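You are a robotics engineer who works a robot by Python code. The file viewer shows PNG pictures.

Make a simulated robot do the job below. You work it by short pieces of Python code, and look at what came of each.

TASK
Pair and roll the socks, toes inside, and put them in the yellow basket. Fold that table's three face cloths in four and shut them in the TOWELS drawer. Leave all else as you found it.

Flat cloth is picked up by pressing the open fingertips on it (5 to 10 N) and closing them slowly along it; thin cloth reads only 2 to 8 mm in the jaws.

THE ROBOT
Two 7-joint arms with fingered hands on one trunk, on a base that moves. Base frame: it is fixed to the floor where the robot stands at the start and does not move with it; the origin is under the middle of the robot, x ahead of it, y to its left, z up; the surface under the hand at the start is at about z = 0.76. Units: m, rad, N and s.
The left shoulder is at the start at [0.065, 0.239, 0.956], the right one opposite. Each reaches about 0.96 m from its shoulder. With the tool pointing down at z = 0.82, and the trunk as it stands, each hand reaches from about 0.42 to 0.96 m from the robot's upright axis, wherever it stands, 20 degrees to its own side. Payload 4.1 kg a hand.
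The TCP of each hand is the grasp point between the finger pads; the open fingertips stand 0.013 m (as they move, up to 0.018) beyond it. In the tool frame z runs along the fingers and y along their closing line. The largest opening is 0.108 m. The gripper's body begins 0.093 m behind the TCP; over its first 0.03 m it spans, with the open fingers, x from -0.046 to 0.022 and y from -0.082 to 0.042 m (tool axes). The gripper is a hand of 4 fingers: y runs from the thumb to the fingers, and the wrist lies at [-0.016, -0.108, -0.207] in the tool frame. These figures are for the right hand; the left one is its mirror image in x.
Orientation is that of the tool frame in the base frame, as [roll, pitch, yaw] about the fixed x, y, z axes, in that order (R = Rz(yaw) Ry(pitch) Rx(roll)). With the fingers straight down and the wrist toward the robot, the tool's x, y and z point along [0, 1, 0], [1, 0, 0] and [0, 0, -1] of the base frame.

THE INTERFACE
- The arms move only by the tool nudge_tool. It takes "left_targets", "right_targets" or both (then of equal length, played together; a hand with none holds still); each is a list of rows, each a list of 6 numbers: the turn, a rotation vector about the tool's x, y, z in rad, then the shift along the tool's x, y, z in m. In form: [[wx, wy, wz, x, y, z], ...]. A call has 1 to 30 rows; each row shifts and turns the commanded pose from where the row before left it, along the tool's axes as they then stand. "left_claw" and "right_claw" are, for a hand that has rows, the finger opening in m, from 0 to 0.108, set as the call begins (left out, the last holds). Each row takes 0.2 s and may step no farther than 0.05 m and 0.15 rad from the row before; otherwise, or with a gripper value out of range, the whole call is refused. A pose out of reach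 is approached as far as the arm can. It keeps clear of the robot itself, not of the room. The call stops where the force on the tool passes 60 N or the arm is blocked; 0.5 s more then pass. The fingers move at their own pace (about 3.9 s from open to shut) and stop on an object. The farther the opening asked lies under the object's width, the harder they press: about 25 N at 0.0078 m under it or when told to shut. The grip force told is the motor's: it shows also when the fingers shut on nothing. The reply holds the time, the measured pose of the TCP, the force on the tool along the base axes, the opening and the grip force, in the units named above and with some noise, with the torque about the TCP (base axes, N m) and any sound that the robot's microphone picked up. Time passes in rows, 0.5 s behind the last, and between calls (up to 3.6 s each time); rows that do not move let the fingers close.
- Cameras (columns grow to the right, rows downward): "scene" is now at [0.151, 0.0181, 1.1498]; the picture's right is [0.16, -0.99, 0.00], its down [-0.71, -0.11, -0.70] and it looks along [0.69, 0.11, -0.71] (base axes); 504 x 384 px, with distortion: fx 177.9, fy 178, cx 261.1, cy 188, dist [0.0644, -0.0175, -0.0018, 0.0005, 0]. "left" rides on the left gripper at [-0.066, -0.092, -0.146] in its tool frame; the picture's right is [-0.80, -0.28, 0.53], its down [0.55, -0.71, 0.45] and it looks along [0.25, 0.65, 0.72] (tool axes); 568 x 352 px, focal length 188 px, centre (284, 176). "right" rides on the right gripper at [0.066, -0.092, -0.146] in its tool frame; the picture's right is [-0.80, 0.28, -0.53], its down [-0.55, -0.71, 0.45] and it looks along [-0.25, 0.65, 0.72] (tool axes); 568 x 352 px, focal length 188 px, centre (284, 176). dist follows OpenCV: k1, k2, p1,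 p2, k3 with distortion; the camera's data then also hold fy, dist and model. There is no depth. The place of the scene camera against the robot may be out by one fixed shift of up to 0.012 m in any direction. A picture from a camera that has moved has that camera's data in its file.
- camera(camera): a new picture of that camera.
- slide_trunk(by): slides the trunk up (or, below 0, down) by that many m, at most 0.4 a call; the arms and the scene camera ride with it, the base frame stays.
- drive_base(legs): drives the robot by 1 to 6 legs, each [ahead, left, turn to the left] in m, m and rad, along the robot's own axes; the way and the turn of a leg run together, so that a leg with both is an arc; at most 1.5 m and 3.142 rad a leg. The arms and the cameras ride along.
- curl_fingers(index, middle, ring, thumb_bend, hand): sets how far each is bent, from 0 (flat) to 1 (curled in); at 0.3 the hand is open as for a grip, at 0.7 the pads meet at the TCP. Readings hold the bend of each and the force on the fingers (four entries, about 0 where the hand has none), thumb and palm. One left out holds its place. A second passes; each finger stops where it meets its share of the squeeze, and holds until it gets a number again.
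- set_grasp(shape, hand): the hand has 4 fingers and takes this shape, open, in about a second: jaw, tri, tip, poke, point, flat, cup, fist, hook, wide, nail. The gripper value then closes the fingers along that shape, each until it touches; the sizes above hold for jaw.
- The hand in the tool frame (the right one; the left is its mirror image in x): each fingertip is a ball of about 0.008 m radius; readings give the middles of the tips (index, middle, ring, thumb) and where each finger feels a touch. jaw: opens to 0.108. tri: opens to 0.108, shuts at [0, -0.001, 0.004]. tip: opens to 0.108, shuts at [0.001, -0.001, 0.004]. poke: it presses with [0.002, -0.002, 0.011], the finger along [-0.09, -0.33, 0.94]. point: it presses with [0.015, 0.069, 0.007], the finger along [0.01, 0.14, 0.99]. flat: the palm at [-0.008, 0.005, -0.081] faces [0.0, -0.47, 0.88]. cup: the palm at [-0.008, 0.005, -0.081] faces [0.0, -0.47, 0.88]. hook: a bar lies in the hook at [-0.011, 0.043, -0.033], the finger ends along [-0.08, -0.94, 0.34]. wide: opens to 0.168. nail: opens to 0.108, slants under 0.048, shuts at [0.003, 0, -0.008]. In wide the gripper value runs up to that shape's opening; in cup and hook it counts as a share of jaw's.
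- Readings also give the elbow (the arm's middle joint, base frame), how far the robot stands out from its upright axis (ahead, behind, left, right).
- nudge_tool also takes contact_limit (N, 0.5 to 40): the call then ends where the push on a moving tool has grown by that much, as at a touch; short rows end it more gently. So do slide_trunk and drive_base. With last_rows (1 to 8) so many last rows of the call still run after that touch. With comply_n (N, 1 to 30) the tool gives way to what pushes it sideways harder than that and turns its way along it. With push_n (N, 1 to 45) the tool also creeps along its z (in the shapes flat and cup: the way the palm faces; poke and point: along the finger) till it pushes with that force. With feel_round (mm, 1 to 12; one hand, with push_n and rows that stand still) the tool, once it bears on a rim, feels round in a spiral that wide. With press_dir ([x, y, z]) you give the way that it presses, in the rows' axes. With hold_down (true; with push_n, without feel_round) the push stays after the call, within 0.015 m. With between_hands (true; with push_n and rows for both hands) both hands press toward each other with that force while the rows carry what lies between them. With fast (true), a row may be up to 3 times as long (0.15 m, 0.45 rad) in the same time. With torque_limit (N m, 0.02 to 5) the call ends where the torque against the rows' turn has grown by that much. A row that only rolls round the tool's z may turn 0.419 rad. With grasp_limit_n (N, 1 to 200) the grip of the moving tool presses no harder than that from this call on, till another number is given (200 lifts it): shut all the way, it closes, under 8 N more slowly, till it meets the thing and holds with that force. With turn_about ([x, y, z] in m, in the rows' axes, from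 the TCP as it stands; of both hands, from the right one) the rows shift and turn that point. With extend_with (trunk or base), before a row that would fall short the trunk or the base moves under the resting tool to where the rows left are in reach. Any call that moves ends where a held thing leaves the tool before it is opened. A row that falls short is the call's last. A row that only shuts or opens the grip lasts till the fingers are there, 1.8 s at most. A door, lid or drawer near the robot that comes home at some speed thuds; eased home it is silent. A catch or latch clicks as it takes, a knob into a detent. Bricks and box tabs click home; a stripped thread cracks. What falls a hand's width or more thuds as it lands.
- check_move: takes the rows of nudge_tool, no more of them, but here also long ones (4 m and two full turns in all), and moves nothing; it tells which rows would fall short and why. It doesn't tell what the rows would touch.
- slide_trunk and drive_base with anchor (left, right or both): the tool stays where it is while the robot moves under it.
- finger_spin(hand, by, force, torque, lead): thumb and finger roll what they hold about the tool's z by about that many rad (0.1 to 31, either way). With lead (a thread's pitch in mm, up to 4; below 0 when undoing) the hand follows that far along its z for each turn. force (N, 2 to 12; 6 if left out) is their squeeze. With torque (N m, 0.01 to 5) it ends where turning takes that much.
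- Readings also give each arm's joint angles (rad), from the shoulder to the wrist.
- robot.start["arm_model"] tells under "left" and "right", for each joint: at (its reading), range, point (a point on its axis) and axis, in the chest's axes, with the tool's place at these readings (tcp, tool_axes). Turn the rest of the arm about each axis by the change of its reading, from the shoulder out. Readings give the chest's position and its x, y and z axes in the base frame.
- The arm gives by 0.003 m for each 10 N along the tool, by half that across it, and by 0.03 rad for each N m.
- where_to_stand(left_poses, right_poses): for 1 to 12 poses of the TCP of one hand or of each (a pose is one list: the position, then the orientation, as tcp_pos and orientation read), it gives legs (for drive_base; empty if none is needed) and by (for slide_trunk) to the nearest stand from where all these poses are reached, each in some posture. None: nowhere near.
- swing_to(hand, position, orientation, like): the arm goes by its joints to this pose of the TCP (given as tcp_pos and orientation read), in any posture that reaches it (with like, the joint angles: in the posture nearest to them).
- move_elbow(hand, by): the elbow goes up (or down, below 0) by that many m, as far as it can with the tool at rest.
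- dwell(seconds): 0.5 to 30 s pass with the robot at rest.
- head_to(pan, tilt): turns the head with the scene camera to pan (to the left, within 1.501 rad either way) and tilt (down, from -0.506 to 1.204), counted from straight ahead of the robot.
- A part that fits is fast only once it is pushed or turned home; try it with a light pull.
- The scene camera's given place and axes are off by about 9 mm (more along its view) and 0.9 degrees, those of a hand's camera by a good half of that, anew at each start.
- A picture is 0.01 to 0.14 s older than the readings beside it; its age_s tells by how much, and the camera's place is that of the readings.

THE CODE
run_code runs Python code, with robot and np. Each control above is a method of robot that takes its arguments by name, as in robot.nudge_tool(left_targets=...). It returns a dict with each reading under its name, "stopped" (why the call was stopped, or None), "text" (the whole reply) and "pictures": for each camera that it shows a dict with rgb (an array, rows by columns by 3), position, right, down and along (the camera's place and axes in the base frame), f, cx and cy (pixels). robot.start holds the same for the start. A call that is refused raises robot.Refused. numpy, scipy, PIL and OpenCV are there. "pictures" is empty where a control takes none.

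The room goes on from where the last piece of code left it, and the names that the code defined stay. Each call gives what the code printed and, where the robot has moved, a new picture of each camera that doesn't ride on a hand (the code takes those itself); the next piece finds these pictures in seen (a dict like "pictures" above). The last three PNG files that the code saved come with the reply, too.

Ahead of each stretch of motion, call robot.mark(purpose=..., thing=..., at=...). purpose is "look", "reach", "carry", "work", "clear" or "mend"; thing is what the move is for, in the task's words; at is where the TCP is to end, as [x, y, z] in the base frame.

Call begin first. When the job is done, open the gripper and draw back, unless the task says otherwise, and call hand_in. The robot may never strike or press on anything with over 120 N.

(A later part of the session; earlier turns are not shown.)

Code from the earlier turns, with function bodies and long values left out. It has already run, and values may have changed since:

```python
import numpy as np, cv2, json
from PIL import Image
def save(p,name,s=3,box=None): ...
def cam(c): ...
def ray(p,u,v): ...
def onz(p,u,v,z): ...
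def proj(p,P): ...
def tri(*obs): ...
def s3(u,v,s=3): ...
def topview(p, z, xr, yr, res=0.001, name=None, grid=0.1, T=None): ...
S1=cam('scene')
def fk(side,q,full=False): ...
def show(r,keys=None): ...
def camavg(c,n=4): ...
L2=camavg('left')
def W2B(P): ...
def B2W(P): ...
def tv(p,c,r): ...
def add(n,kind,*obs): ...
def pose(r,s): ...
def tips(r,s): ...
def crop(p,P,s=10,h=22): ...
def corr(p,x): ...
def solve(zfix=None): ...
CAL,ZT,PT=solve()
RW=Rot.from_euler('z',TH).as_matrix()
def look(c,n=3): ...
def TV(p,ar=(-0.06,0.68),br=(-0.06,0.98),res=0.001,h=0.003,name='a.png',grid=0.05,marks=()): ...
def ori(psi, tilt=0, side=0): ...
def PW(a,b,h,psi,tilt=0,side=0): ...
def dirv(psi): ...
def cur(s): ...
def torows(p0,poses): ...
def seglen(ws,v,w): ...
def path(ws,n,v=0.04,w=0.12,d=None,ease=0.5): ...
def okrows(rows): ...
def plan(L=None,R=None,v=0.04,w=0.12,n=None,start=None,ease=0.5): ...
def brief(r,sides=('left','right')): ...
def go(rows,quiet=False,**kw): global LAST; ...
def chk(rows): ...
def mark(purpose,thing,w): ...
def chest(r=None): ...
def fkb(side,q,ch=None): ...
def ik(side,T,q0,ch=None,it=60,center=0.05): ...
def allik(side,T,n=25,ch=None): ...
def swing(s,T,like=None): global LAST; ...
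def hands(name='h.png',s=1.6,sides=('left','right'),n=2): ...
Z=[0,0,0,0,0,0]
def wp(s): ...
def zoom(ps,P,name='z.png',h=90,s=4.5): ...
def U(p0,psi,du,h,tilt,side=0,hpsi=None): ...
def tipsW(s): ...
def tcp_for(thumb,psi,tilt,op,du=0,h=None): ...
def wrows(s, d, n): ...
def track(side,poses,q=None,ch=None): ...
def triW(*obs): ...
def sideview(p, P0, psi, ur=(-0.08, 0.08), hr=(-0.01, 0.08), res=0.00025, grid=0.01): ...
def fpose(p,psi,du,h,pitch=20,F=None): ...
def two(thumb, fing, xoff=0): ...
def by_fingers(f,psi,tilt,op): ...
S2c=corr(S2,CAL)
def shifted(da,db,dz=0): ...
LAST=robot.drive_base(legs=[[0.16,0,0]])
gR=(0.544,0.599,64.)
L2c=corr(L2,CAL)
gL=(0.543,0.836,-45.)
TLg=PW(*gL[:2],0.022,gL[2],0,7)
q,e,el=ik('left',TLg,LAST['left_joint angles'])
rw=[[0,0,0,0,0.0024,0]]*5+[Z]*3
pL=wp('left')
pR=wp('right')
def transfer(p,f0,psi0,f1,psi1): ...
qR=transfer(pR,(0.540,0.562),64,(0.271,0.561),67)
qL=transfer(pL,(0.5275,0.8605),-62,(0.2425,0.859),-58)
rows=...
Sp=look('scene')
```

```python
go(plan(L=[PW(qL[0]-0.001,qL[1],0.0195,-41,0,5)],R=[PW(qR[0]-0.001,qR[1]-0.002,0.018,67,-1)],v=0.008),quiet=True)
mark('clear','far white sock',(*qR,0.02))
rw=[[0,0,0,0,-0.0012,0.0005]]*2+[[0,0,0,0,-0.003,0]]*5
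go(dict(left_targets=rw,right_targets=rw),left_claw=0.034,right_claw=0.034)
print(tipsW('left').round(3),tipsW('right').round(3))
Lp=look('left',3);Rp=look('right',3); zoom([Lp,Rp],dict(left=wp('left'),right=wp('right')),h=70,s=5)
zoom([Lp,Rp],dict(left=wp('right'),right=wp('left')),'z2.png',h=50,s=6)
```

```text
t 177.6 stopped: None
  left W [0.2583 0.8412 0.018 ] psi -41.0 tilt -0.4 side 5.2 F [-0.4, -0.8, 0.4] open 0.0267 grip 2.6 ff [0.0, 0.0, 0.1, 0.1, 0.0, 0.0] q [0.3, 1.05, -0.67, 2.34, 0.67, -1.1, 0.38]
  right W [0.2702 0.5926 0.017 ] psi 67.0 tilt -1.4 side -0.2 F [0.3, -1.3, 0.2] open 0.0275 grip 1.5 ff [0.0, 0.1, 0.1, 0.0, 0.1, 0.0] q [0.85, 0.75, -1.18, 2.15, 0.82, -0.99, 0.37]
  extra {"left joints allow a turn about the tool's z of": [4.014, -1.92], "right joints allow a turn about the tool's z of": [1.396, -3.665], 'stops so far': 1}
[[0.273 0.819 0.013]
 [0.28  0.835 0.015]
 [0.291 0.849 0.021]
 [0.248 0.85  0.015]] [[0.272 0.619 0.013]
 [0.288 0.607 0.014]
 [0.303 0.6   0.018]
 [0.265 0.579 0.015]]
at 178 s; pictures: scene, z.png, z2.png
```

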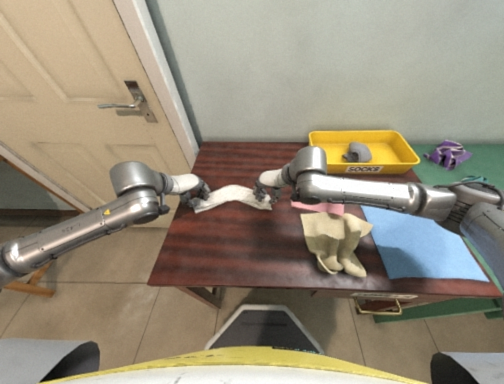

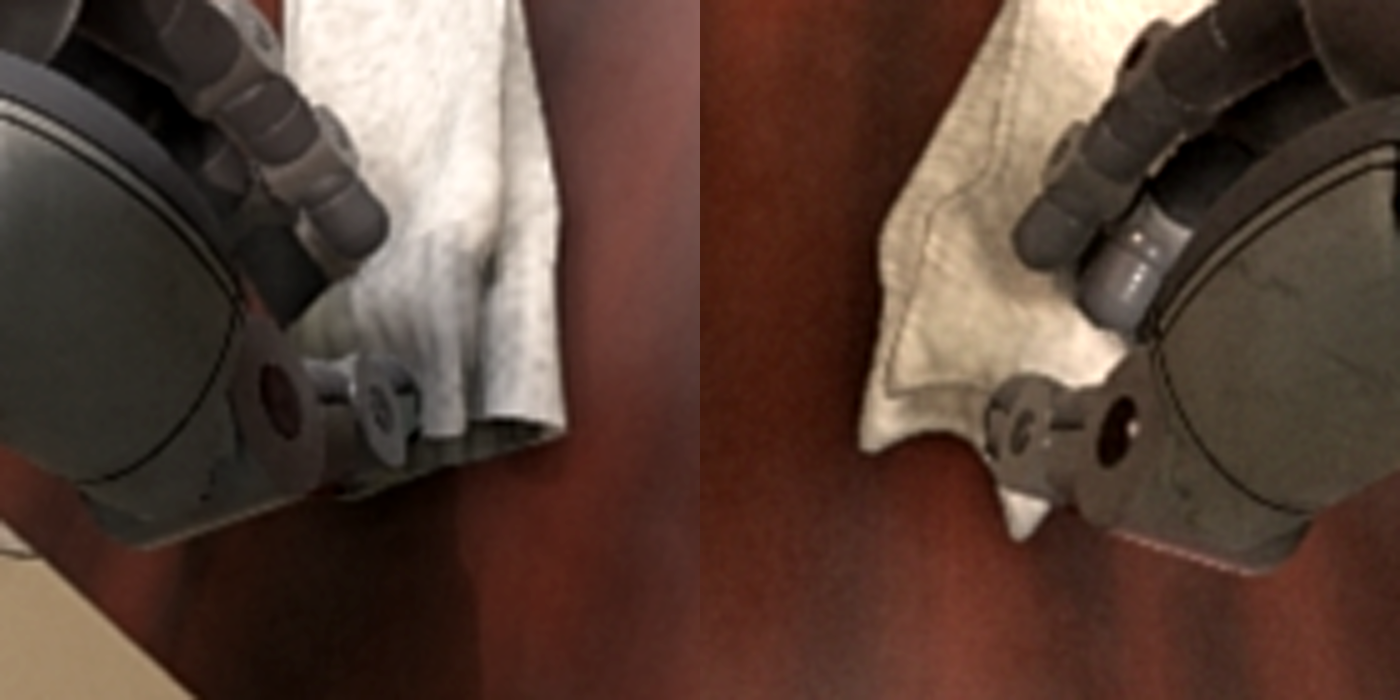

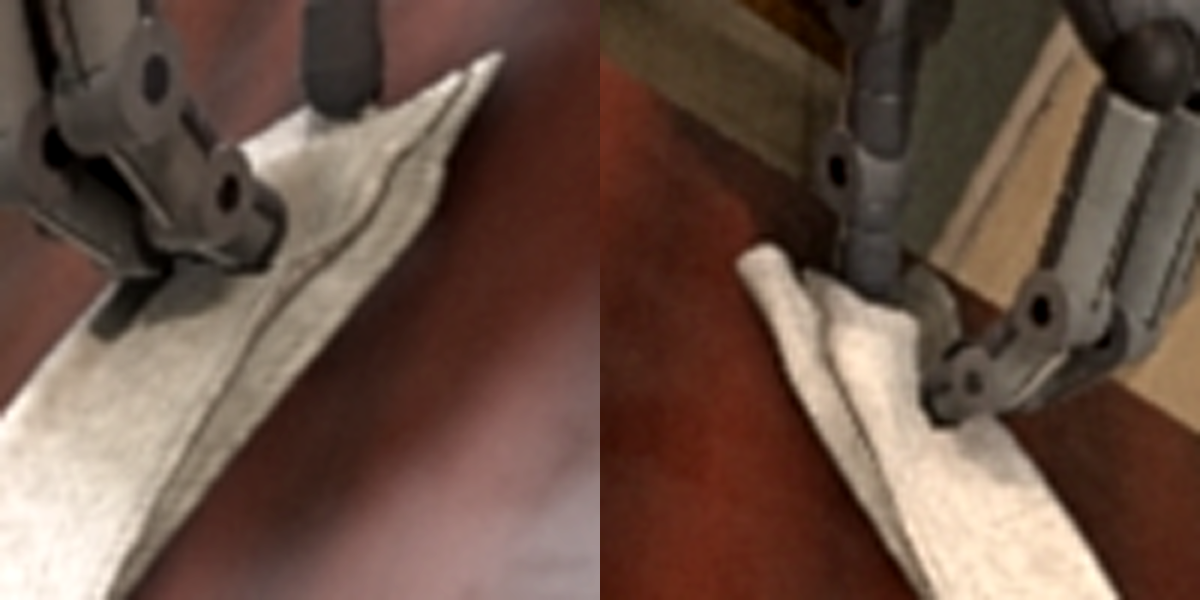

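```python
mark('reach','toes of the white pair',(0.275,0.584,0.016))
pL=wp('left');pR=wp('right')
rows=plan(L=[PW(pL[0],pL[1],0.03,-44,0,4),PW(0.256,0.839,0.03,-55,0,1),PW(0.256,0.839,0.019,-58,-1)],R=[PW(pR[0],pR[1]-0.003,0.029,67),PW(0.2745,0.584,0.029,67),PW(0.2745,0.584,0.02,67,-1)],n=7)
go(rows,quiet=True)
go(dict(right_targets=[Z]*4),push_n=7); print(tipsW('right').round(3))
Rp1=look('right',2)
mark('work','toes of the white pair',(0.28,0.597,0.016))
go(dict(right_targets=[[0,0,0,0,0.003,0]]*5+[Z]*3),push_n=7,right_claw=0)
Rp=look('right',3);Lp=look('left',3)
zoom([Rp1,Rp,Lp],wp('right'),h=55,s=5.4)
```

```text
t 180.9 stopped: None
  right W [0.2747 0.5852 0.0153] psi 67.1 tilt -1.3 side 0.0 F [-2.2, -1.8, 7.3] open 0.0328 grip 0.1 ff [0.0, 0.0, 0.1, 0.0, 0.0, 0.0] q [0.85, 0.76, -1.17, 2.14, 0.85, -0.97, 0.34]
  extra {'left_mean force': [-0.86, -0.06, -0.8], 'right_mean force': [-1.78, -1.47, 3.87], "right joints allow a turn about the tool's z of": [1.396, -3.665], 'stops so far': 1}
[[0.276 0.61  0.012]
 [0.293 0.603 0.012]
 [0.31  0.597 0.015]
 [0.265 0.561 0.012]]
t 183.0 stopped: None
  right W [0.2805 0.5989 0.016 ] psi 67.0 tilt -1.1 side -0.1 F [0.7, -0.9, 7.9] open 0.0 grip 24.8 ff [0.0, 0.0, 0.0, 0.0, 0.0, 0.0] q [0.87, 0.73, -1.18, 2.1, 0.85, -0.99, 0.35]
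  extra {'left_mean force': [-0.91, -0.17, -0.79], 'right_mean force': [1.8, -0.2, 7.33], "right joints allow a turn about the tool's z of": [1.571, -3.491], 'stops so far': 1}
at 183 s; pictures: scene, z.png
```

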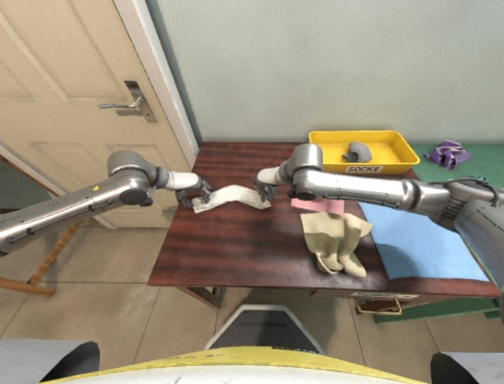

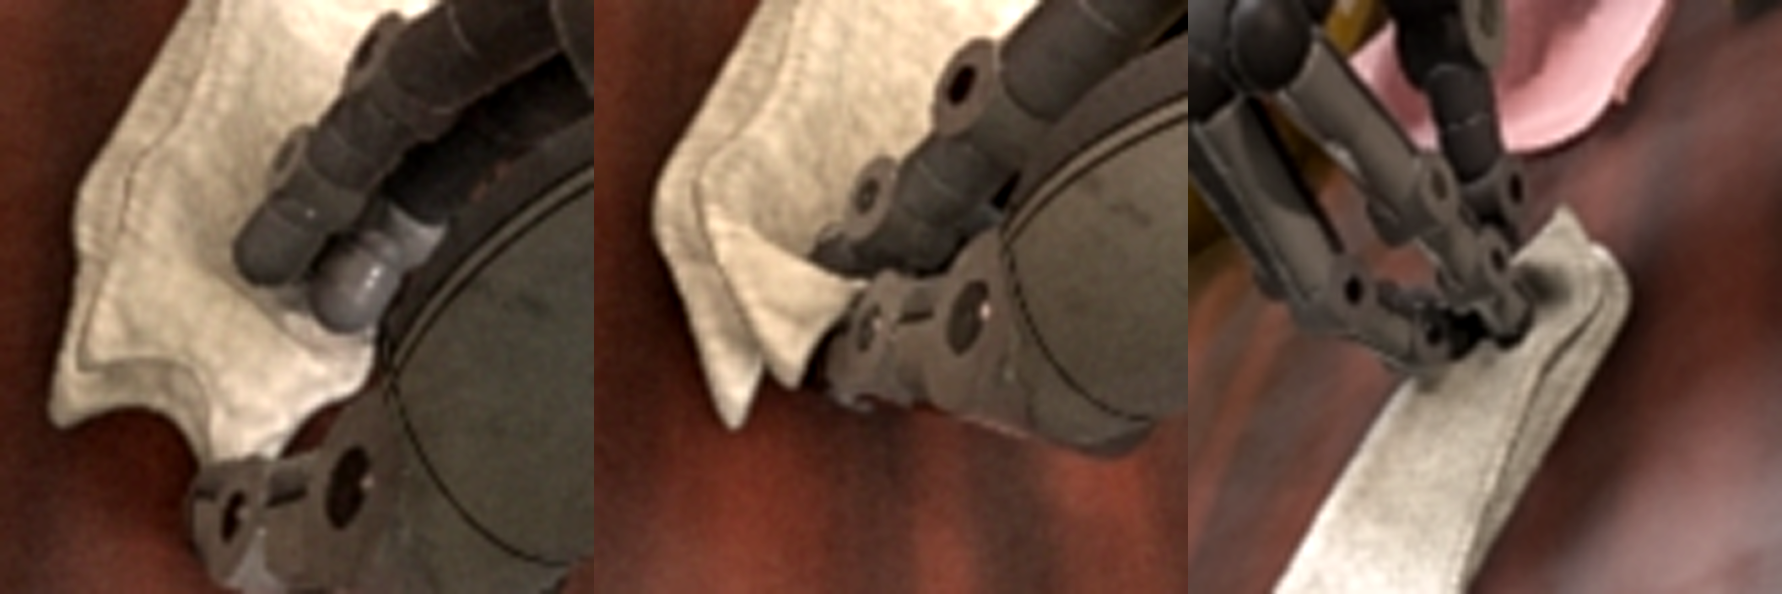

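```python
p0=wp('right')
rows=plan(R=[U(p0,67,0.002,0.036,6),U(p0,67,0.022,0.056,16),U(p0,67,0.05,0.054,26),U(p0,67,0.07,0.034,30)],v=0.011,w=0.09)
mark('work','toes of the white pair',p0+dirv(67)*0.07+[0,0,0.018])
chk(rows);go(rows)
Rp1=look('right',2);Lp1=look('left',2);Sp1=look('scene',3)
th=tipsW('right')[3]; print(tipsW('right').round(3))
ws=[tcp_for(th,67,22,0.008,0.003,0.031),tcp_for(th,67,10,0.02,0.006,0.027),tcp_for(th,67,2,0.032,0.009,0.026),tcp_for(th,67,0,0.034,0.012,0.036),tcp_for(th,67,0,0.034,0.0,0.06)]
go(plan(R=ws,n=10,ease=0,v=0.01,w=0.15),right_claw=0.034)
Rp=look('right',3);Lp=look('left',3);Sp=look('scene',4)
C=np.array([0.30,0.665,0.012])
zoom([Rp1,Lp1,Sp1],C,'z1.png',h=60,s=5);zoom([Rp,Lp,Sp],C,h=60,s=5)
Image.fromarray(np.hstack([TV(p,(0.2,0.4),(0.58,0.8),0.0004,h=0.012,name=None) for p in(Rp,Lp,Sp)])).save('a.png')
```

```text
10 rows: every row is in reach
right fingertips at the last pose, as now bent (base frame): [[1.008, 0.73, 0.803], [1.025, 0.722, 0.802], [1.038, 0.711, 0.809], [1.008, 0.715, 0.81]]
t 186.2 stopped: None
  right W [0.3069 0.6641 0.0305] psi 67.2 tilt 30.4 side 0.1 F [-0.1, -1.8, -0.9] open 0.0 grip 25.3 ff [0.0, 0.1, 0.1, 0.0, 0.1, 0.1] q [1.26, 0.36, -1.3, 1.66, 1.25, -1.43, 0.35]
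  extra {"right joints allow a turn about the tool's z of": [2.094, -1.396], 'stops so far': 1}
[[0.298 0.668 0.025]
 [0.317 0.663 0.024]
 [0.332 0.653 0.031]
 [0.302 0.654 0.032]]
t 189.2 stopped: None
  right W [0.312  0.6764 0.0638] psi 67.2 tilt 0.1 side 0.2 F [0.4, -2.0, -1.1] open 0.0342 grip 0.0 ff [0.0, 0.0, 0.1, 0.0, 0.0, 0.0] q [1.05, 0.56, -1.17, 1.96, 0.94, -1.07, 0.41]
  extra {"right joints allow a turn about the tool's z of": [2.443, -3.316], 'stops so far': 1}
at 189 s; pictures: scene, z1.png, z.png, a.png
```

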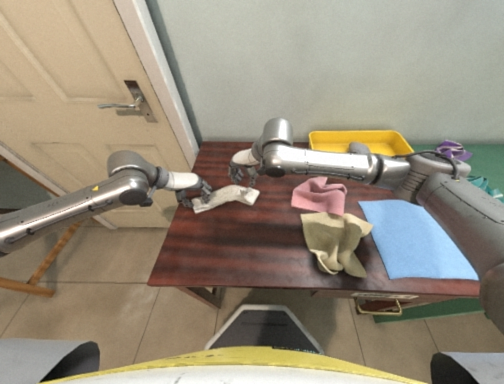

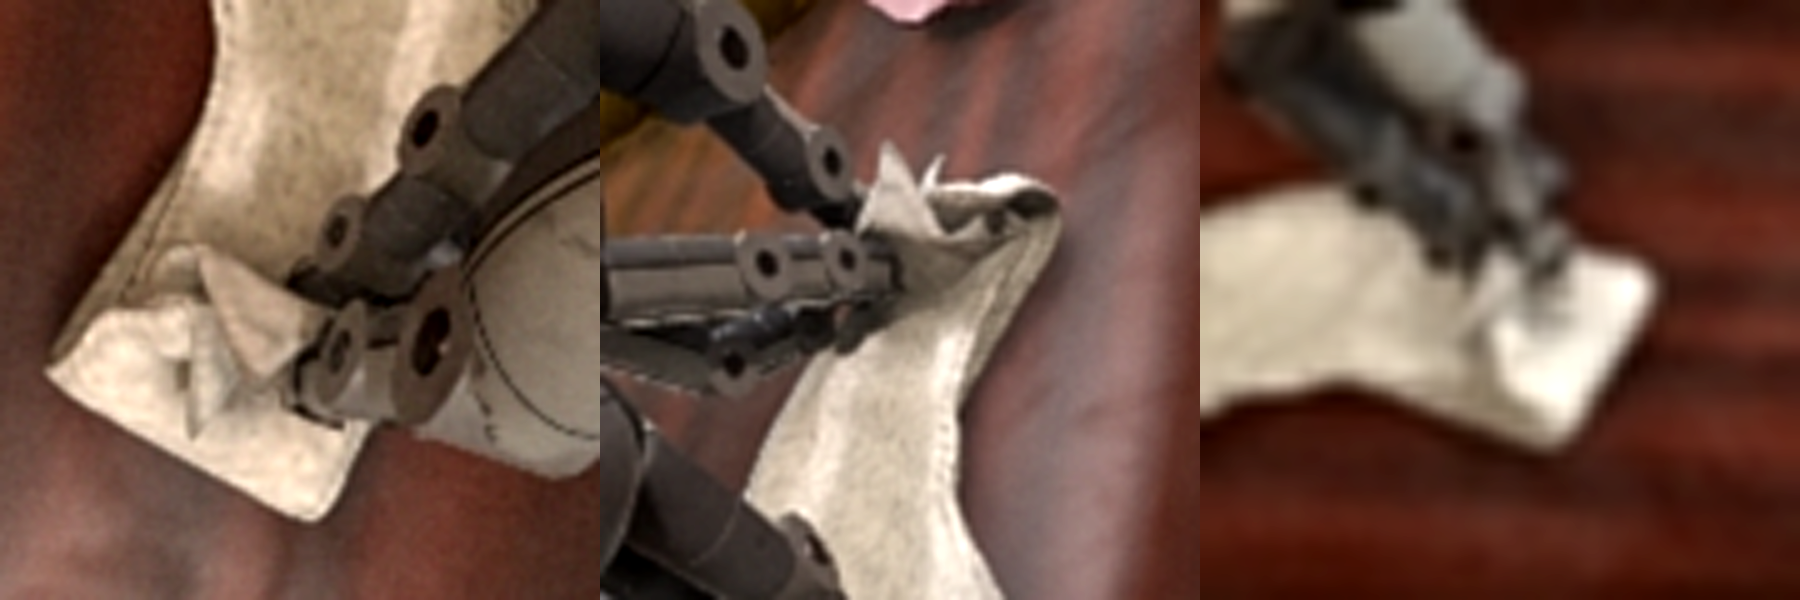

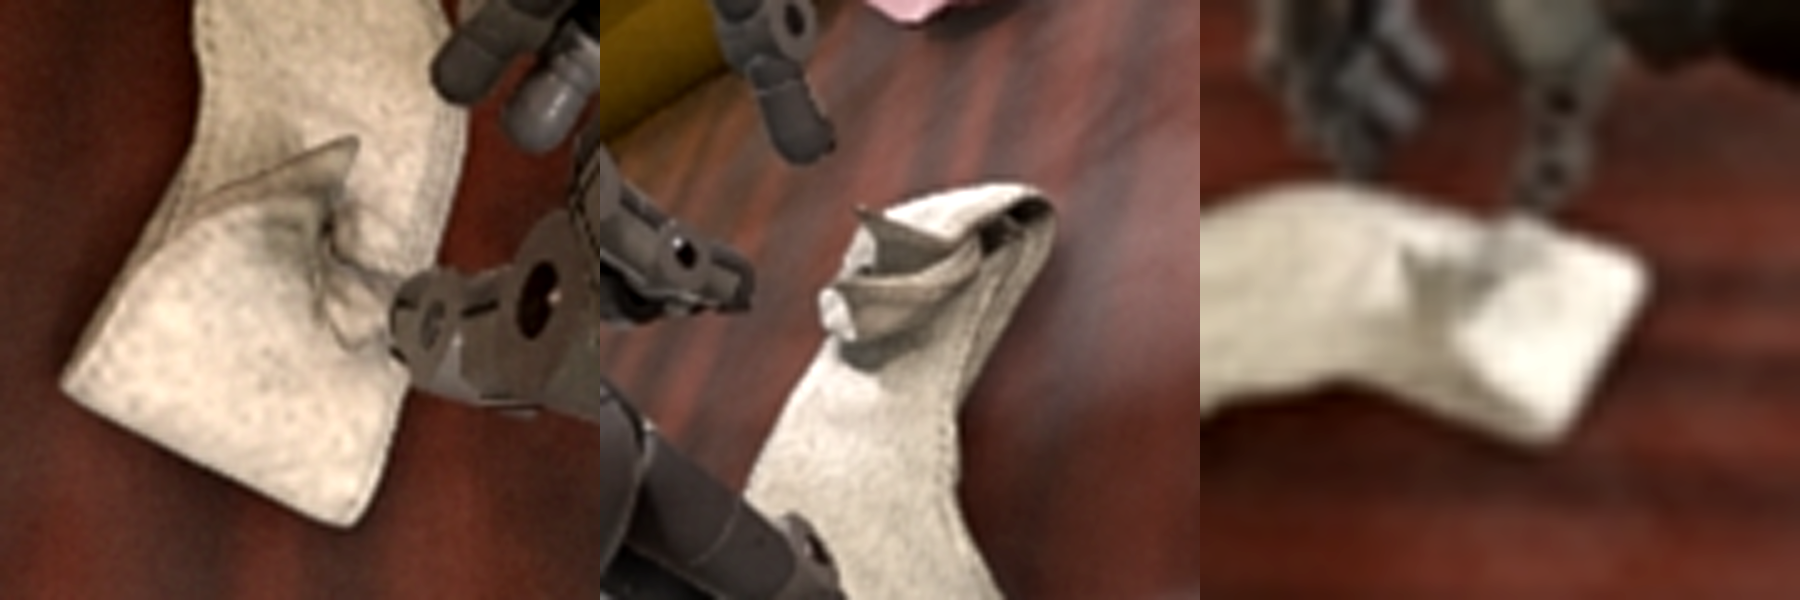

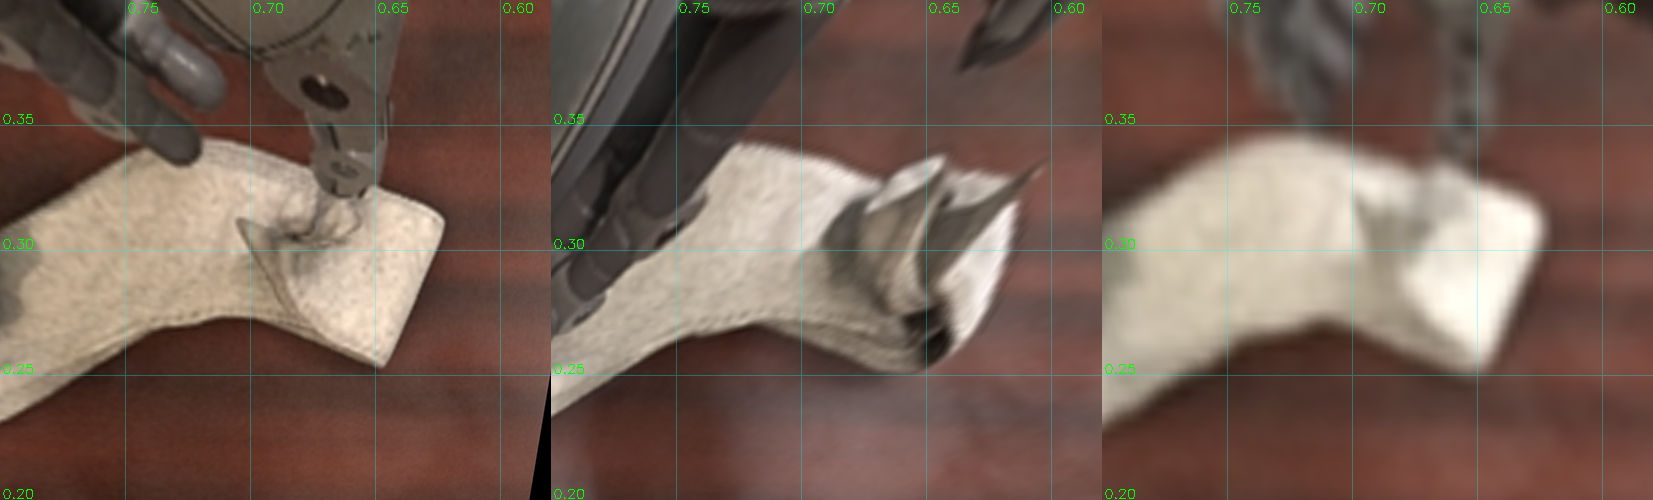

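```python
psi=70; th=np.array([0.279,0.622,0])
mark('work','white pair',(0.292,0.658,0.017))
wsR=[tcp_for(th,psi,-2,0.064,-0.036,0.046),tcp_for(th,psi,-2,0.064,-0.034,0.028),tcp_for(th,psi,-2,0.064,-0.012,0.019),tcp_for(th,psi,-2.5,0.064,0,0.0125)]
pL=wp('left')
rows=plan(R=wsR,L=[PW(pL[0],pL[1],0.0145,-58,-1)],n=13,ease=0.3)
go(rows,right_claw=0.064); print(tipsW('right').round(3))
Rp1=look('right',2);Lp1=look('left',2);Sp1=look('scene',3)
zoom([Rp1,Lp1,Sp1],C,'z1.png',h=60,s=5)
```

```text
t 192.9 stopped: None
  left W [0.2554 0.8389 0.0166] psi -58.1 tilt -1.1 side 0.2 F [0.1, 0.1, 4.4] open 0.0345 grip 0.1 ff [0.1, 0.0, 0.0, 0.1, 0.0, 0.1] q [0.39, 1.15, -0.69, 2.26, 1.1, -0.93, -0.01]
  right W [0.2933 0.6609 0.0178] psi 69.8 tilt -2.9 side -0.0 F [-1.5, -2.2, 1.1] open 0.0626 grip 0.1 ff [0.1, 0.0, 0.0, 0.0, 0.1, 0.0] q [0.93, 0.59, -1.2, 1.99, 0.86, -0.96, 0.33]
  extra {"left joints allow a turn about the tool's z of": [3.491, -1.571], "right joints allow a turn about the tool's z of": [1.745, -3.491], 'stops so far': 1}
[[0.298 0.7   0.015]
 [0.316 0.695 0.017]
 [0.332 0.69  0.02 ]
 [0.283 0.622 0.012]]
at 193 s; pictures: scene, z1.png
```

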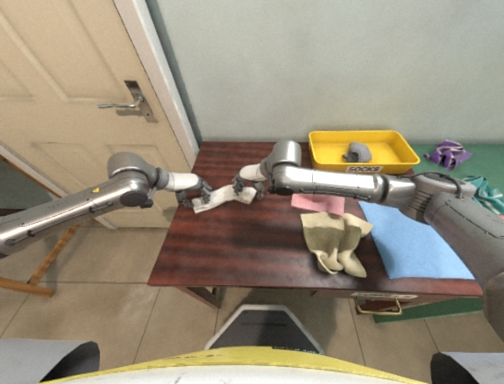

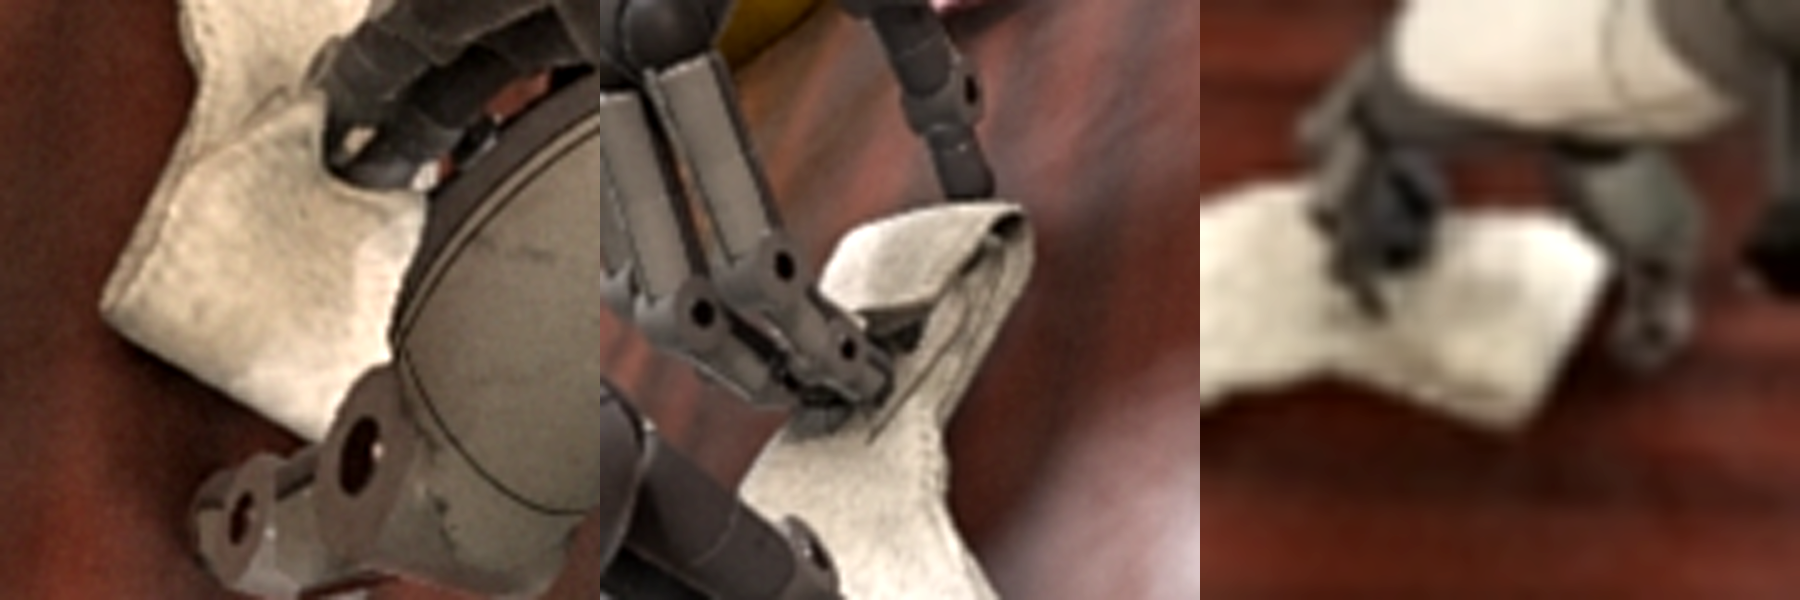

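```python
go(dict(right_targets=wrows('right',-dirv(psi)*0.017+[0,0,-0.002],7)),right_claw=0.028,quiet=True); print(tipsW('right').round(3),LAST['right_opening'])
Rp1=look('right',2);Lp1=look('left',2);Sp1=look('scene',3)
C=np.array([0.295,0.655,0.015])
zoom([Rp1,Lp1,Sp1],C,'z1.png',h=55,s=5.4)
p1=wp('right')
go(plan(R=[U(p1,70,0.002,0.022,8),U(p1,70,0.006,0.028,20)],n=3,ease=0),quiet=True)
mark('clear','white pair',(0.28,0.44,0.12))
go(plan(R=[U(p1,70,0.012,0.031,16),U(p1,70,0.014,0.04,8),U(p1,70,0.008,0.066,0),U(p1,70,-0.03,0.09,0)],n=9,ease=0.2,v=0.01,w=0.15),right_claw=0.046)
Rp=look('right',3);Lp=look('left',3);Sp=look('scene',4)
zoom([Rp,Lp,Sp],C,h=55,s=5.4)
Image.fromarray(np.hstack([TV(p,(0.2,0.4),(0.58,0.9),0.0004,h=0.015,name=None) for p in(Rp,Sp)])).save('a.png')
```

```text
[[0.285 0.662 0.013]
 [0.303 0.657 0.013]
 [0.318 0.648 0.017]
 [0.282 0.635 0.014]] 0.0177
t 198.6 stopped: None
  right W [0.2777 0.6166 0.0897] psi 70.1 tilt -0.1 side 0.2 F [-1.3, -2.3, -1.3] open 0.0423 grip 0.2 ff [0.1, 0.0, 0.0, 0.2, 0.0, 0.0] q [1.02, 0.74, -1.13, 2.17, 1.02, -1.08, 0.38]
  extra {"right joints allow a turn about the tool's z of": [2.269, -3.491], 'stops so far': 1}
at 199 s; pictures: scene, z1.png, z.png, a.png
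```

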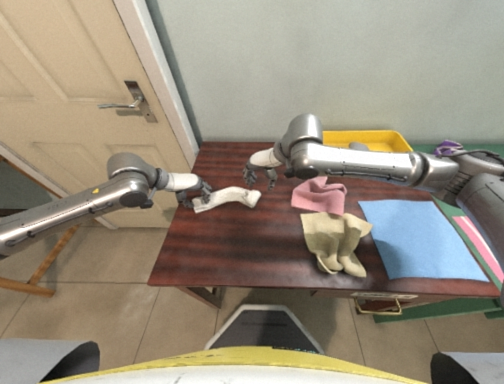

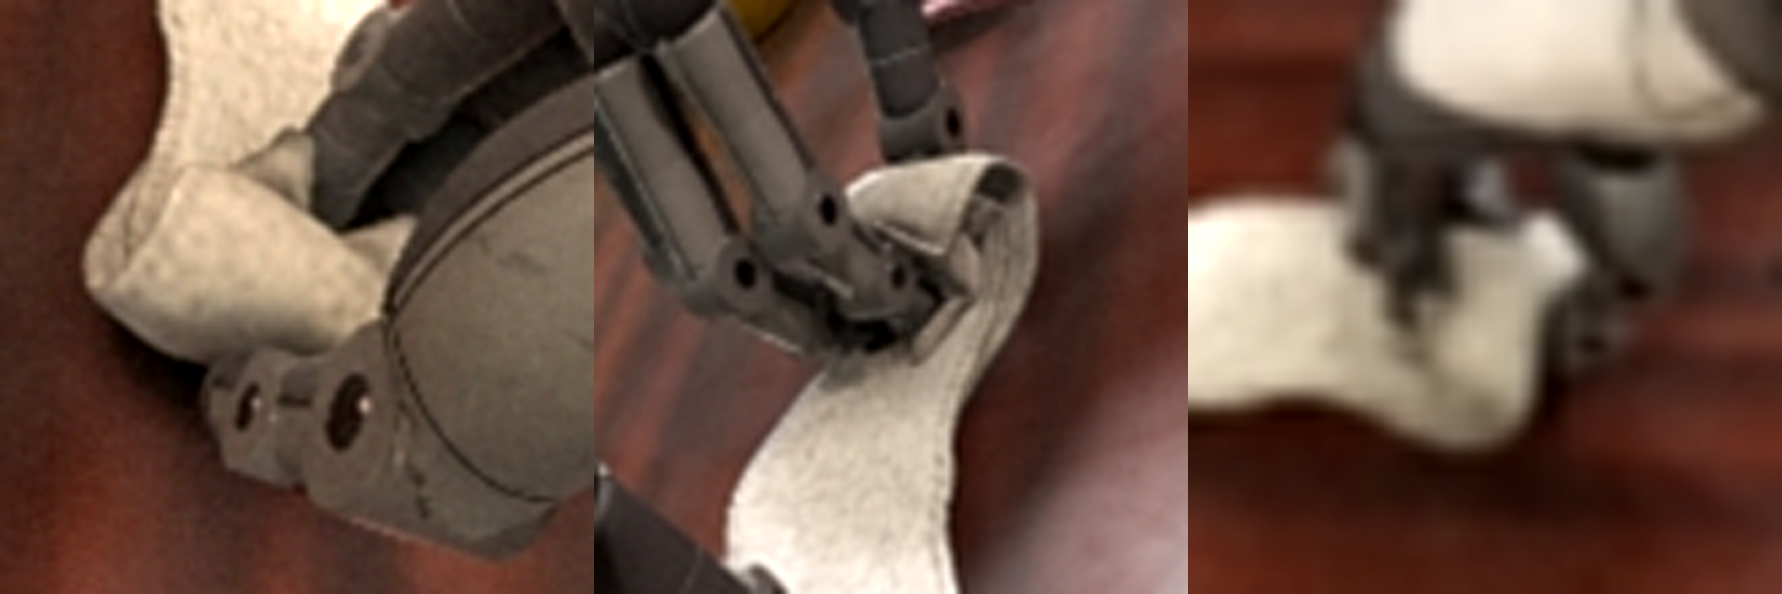

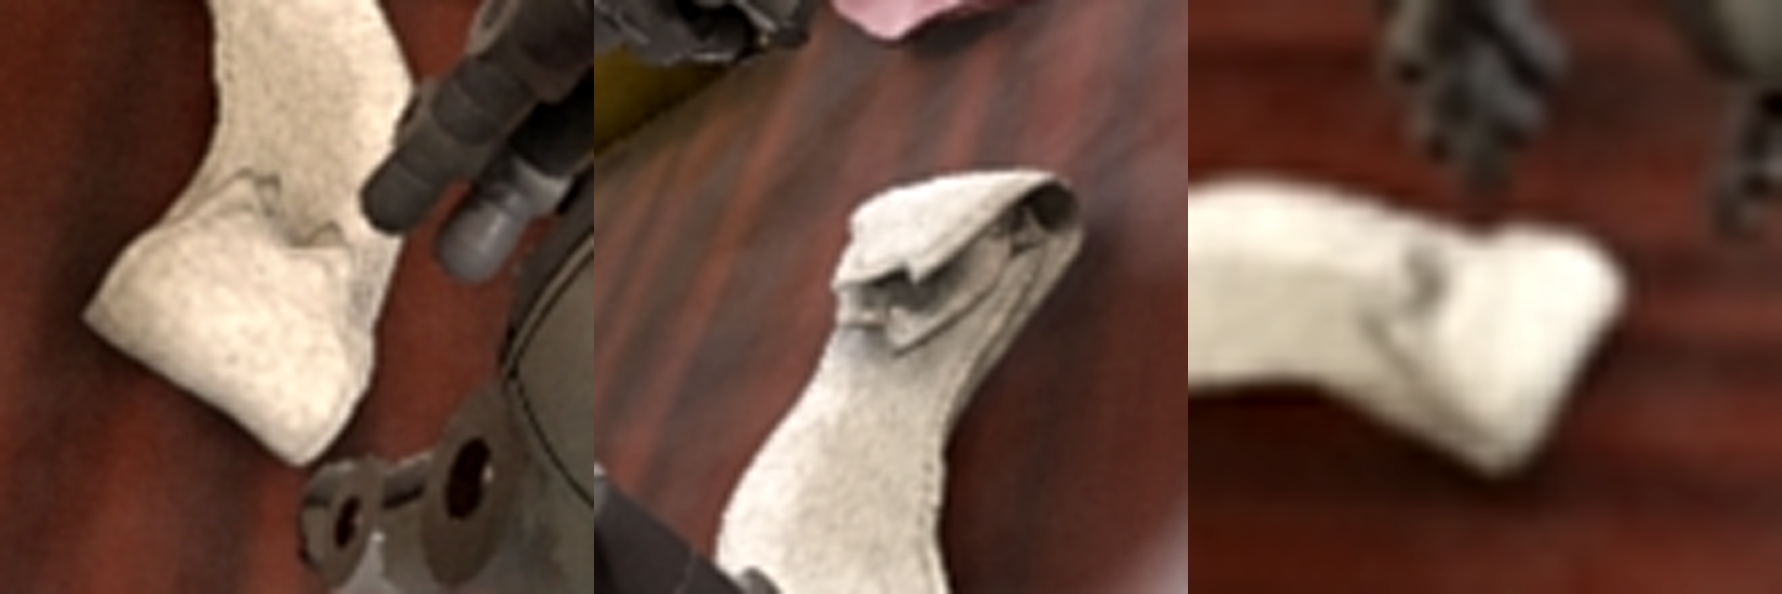

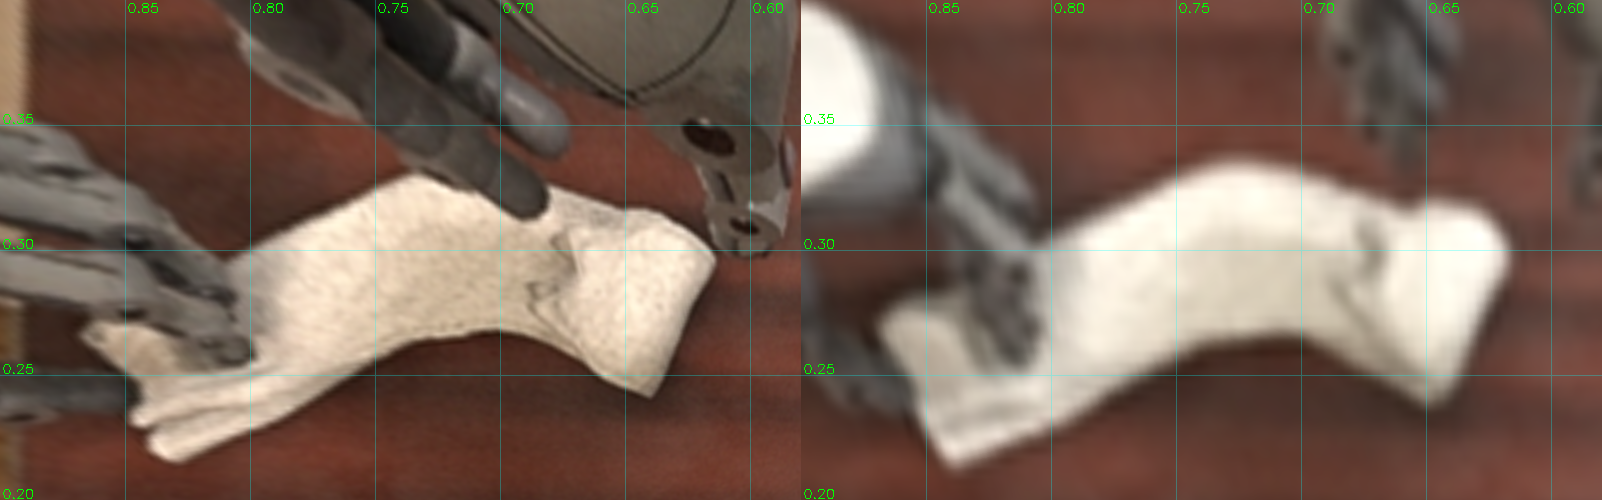

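```python
go(plan(R=[PW(0.27,0.52,0.115,74),PW(0.27,0.42,0.125,78)],v=0.035),quiet=True)
mark('work','cuffs of the white pair',(0.262,0.828,0.016))
go(dict(left_targets=[[0,0,0,0,0.0024,0]]*6+[Z]*3),push_n=7,left_claw=0); print(tipsW('left').round(3))
pL=wp('left')
Lp1=look('left',2);Rp1=look('right',2)
mark('work','white pair',(0.26,0.60,0.03))
rows=plan(L=[PW(pL[0]+0.002,pL[1]-0.003,0.05,-62,0),PW(0.277,0.785,0.10,-76,3),PW(0.292,0.71,0.135,-93,8),PW(0.28,0.645,0.108,-108,14),PW(0.264,0.608,0.058,-113,20)],v=0.02,w=0.1)
chk(rows);go(rows)
Rp=look('right',3);Lp=look('left',3);Sp=look('scene',4)
zoom([Lp1,Rp1],pL,'z1.png',h=55,s=5.4);zoom([Lp,Rp,Sp],C,h=70,s=4.3)
```

```text
t 202.8 stopped: None
  left W [0.2639 0.8255 0.0171] psi -57.7 tilt -1.3 side 0.2 F [0.1, 0.3, 8.6] open 0.0 grip 24.9 ff [0.1, 0.0, 0.1, 0.0, 0.0, 0.0] q [0.41, 1.11, -0.7, 2.25, 1.08, -0.95, 0.02]
  extra {'left_mean force': [0.95, -1.32, 8.7], 'right_mean force': [-0.85, -2.65, -0.97], "left joints allow a turn about the tool's z of": [3.491, -1.571], 'stops so far': 1}
[[0.256 0.818 0.013]
 [0.273 0.826 0.012]
 [0.287 0.84  0.018]
 [0.257 0.836 0.012]]
16 rows: every row is in reach
left fingertips at the last pose, as now bent (base frame): [[0.954, 0.681, 0.827], [0.975, 0.672, 0.829], [0.987, 0.665, 0.835], [0.968, 0.688, 0.833]]
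t 207.6 stopped: None
  left W [0.2632 0.6084 0.0542] psi -113.1 tilt 20.0 side -0.2 F [0.2, -0.3, 0.8] open 0.0 grip 24.7 ff [0.0, 0.1, 0.0, 0.1, 0.1, 0.0] q [1.09, 0.57, -1.11, 1.99, 1.38, -1.46, -0.44]
  extra {"left joints allow a turn about the tool's z of": [1.571, -1.745], 'stops so far': 1}
at 208 s; pictures: scene, z1.png, z.png
```

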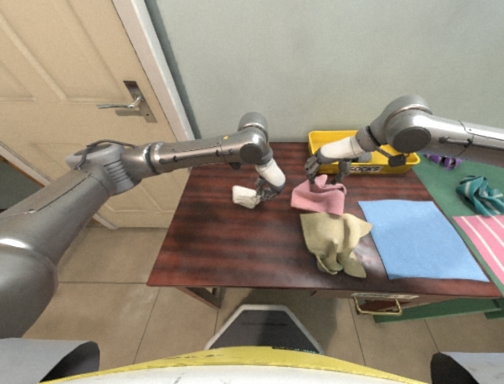

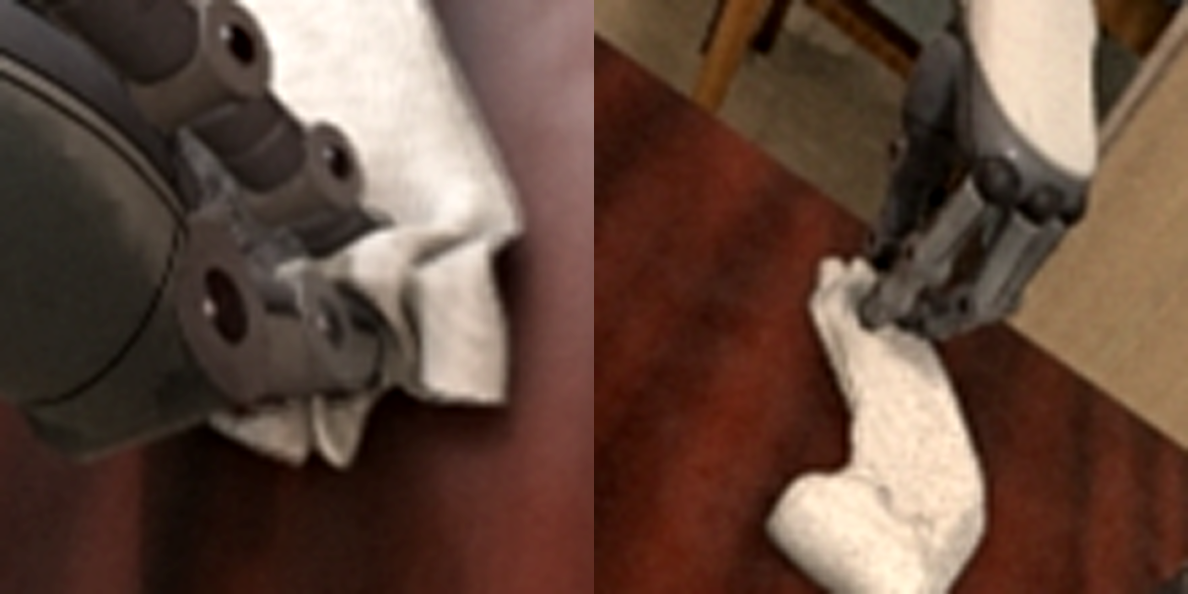

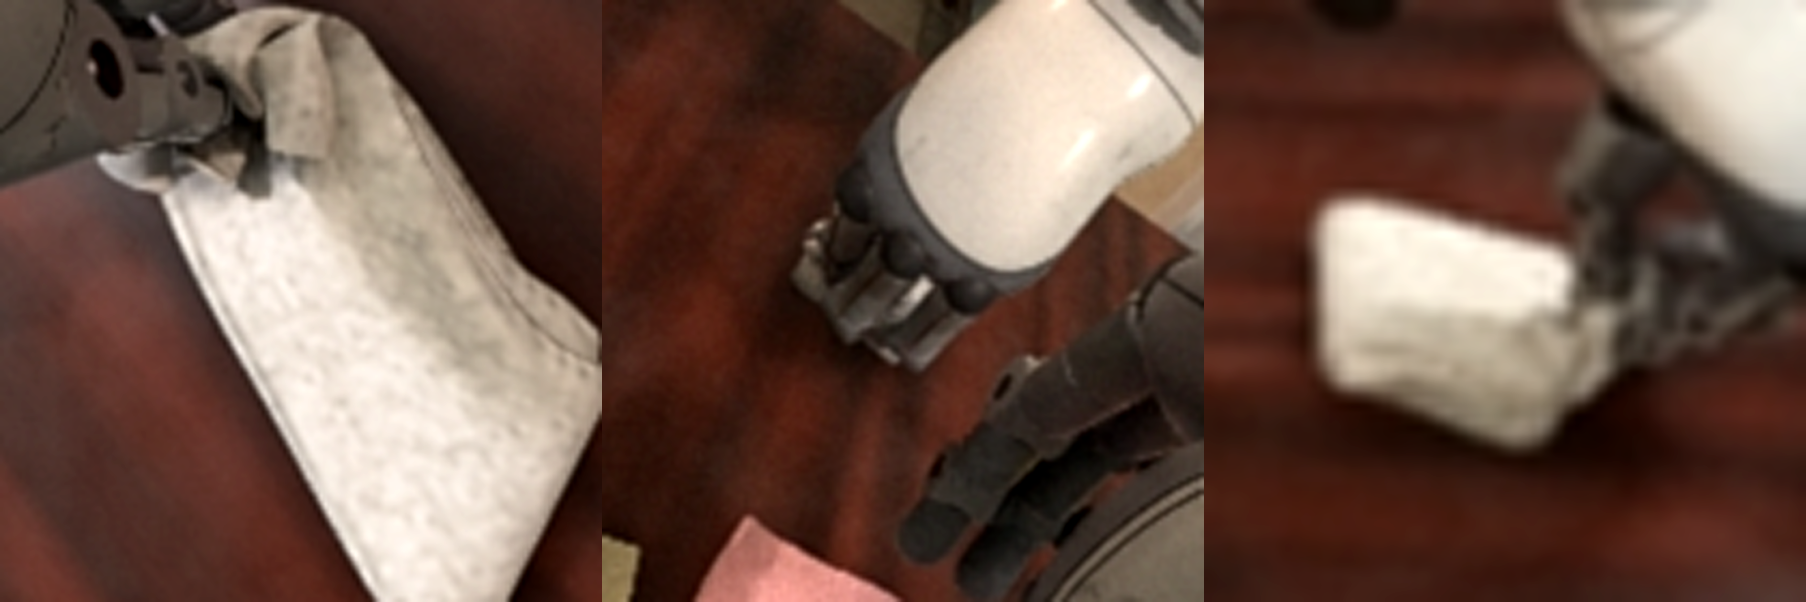

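```python
go(plan(L=[PW(0.252,0.582,0.04,-114,26),PW(0.244,0.564,0.025,-114,30)],v=0.01),quiet=True)
Sp1=look('scene',3)
mark('clear','white pair',(0.27,0.62,0.08))
go(plan(L=[PW(0.24,0.556,0.026,-114,22),PW(0.235,0.546,0.027,-114,12),PW(0.23,0.537,0.03,-114,4),PW(0.23,0.538,0.055,-113,0)],n=8,ease=0.1,v=0.01,w=0.2),left_claw=0.03,quiet=True)
go(plan(L=[PW(0.25,0.58,0.085,-112,0),PW(0.275,0.64,0.08,-110,0)],n=11),left_claw=0.09)
Rp=look('right',3);Lp=look('left',3);Sp=look('scene',4)
C=np.array([0.27,0.62,0.015])
zoom([Lp,Rp,Sp],C,h=80,s=3.7)
Image.fromarray(np.hstack([TV(p,(0.16,0.38),(0.48,0.74),0.0004,h=0.015,name=None,marks=tipsW('left')) for p in(Rp,Sp)])).save('a.png')
```

```text
t 213.9 stopped: None
  left W [0.2749 0.6405 0.08  ] psi -110.1 tilt -0.2 side 0.1 F [0.4, 0.1, -1.4] open 0.0896 grip 0.0 ff [0.0, 0.0, 0.0, 0.0, 0.0, 0.0] q [0.94, 0.72, -0.87, 1.98, 1.62, -1.31, -0.66]
  extra {"left joints allow a turn about the tool's z of": [2.793, -2.094], 'stops so far': 1}
at 214 s; pictures: scene, z.png, a.png
```

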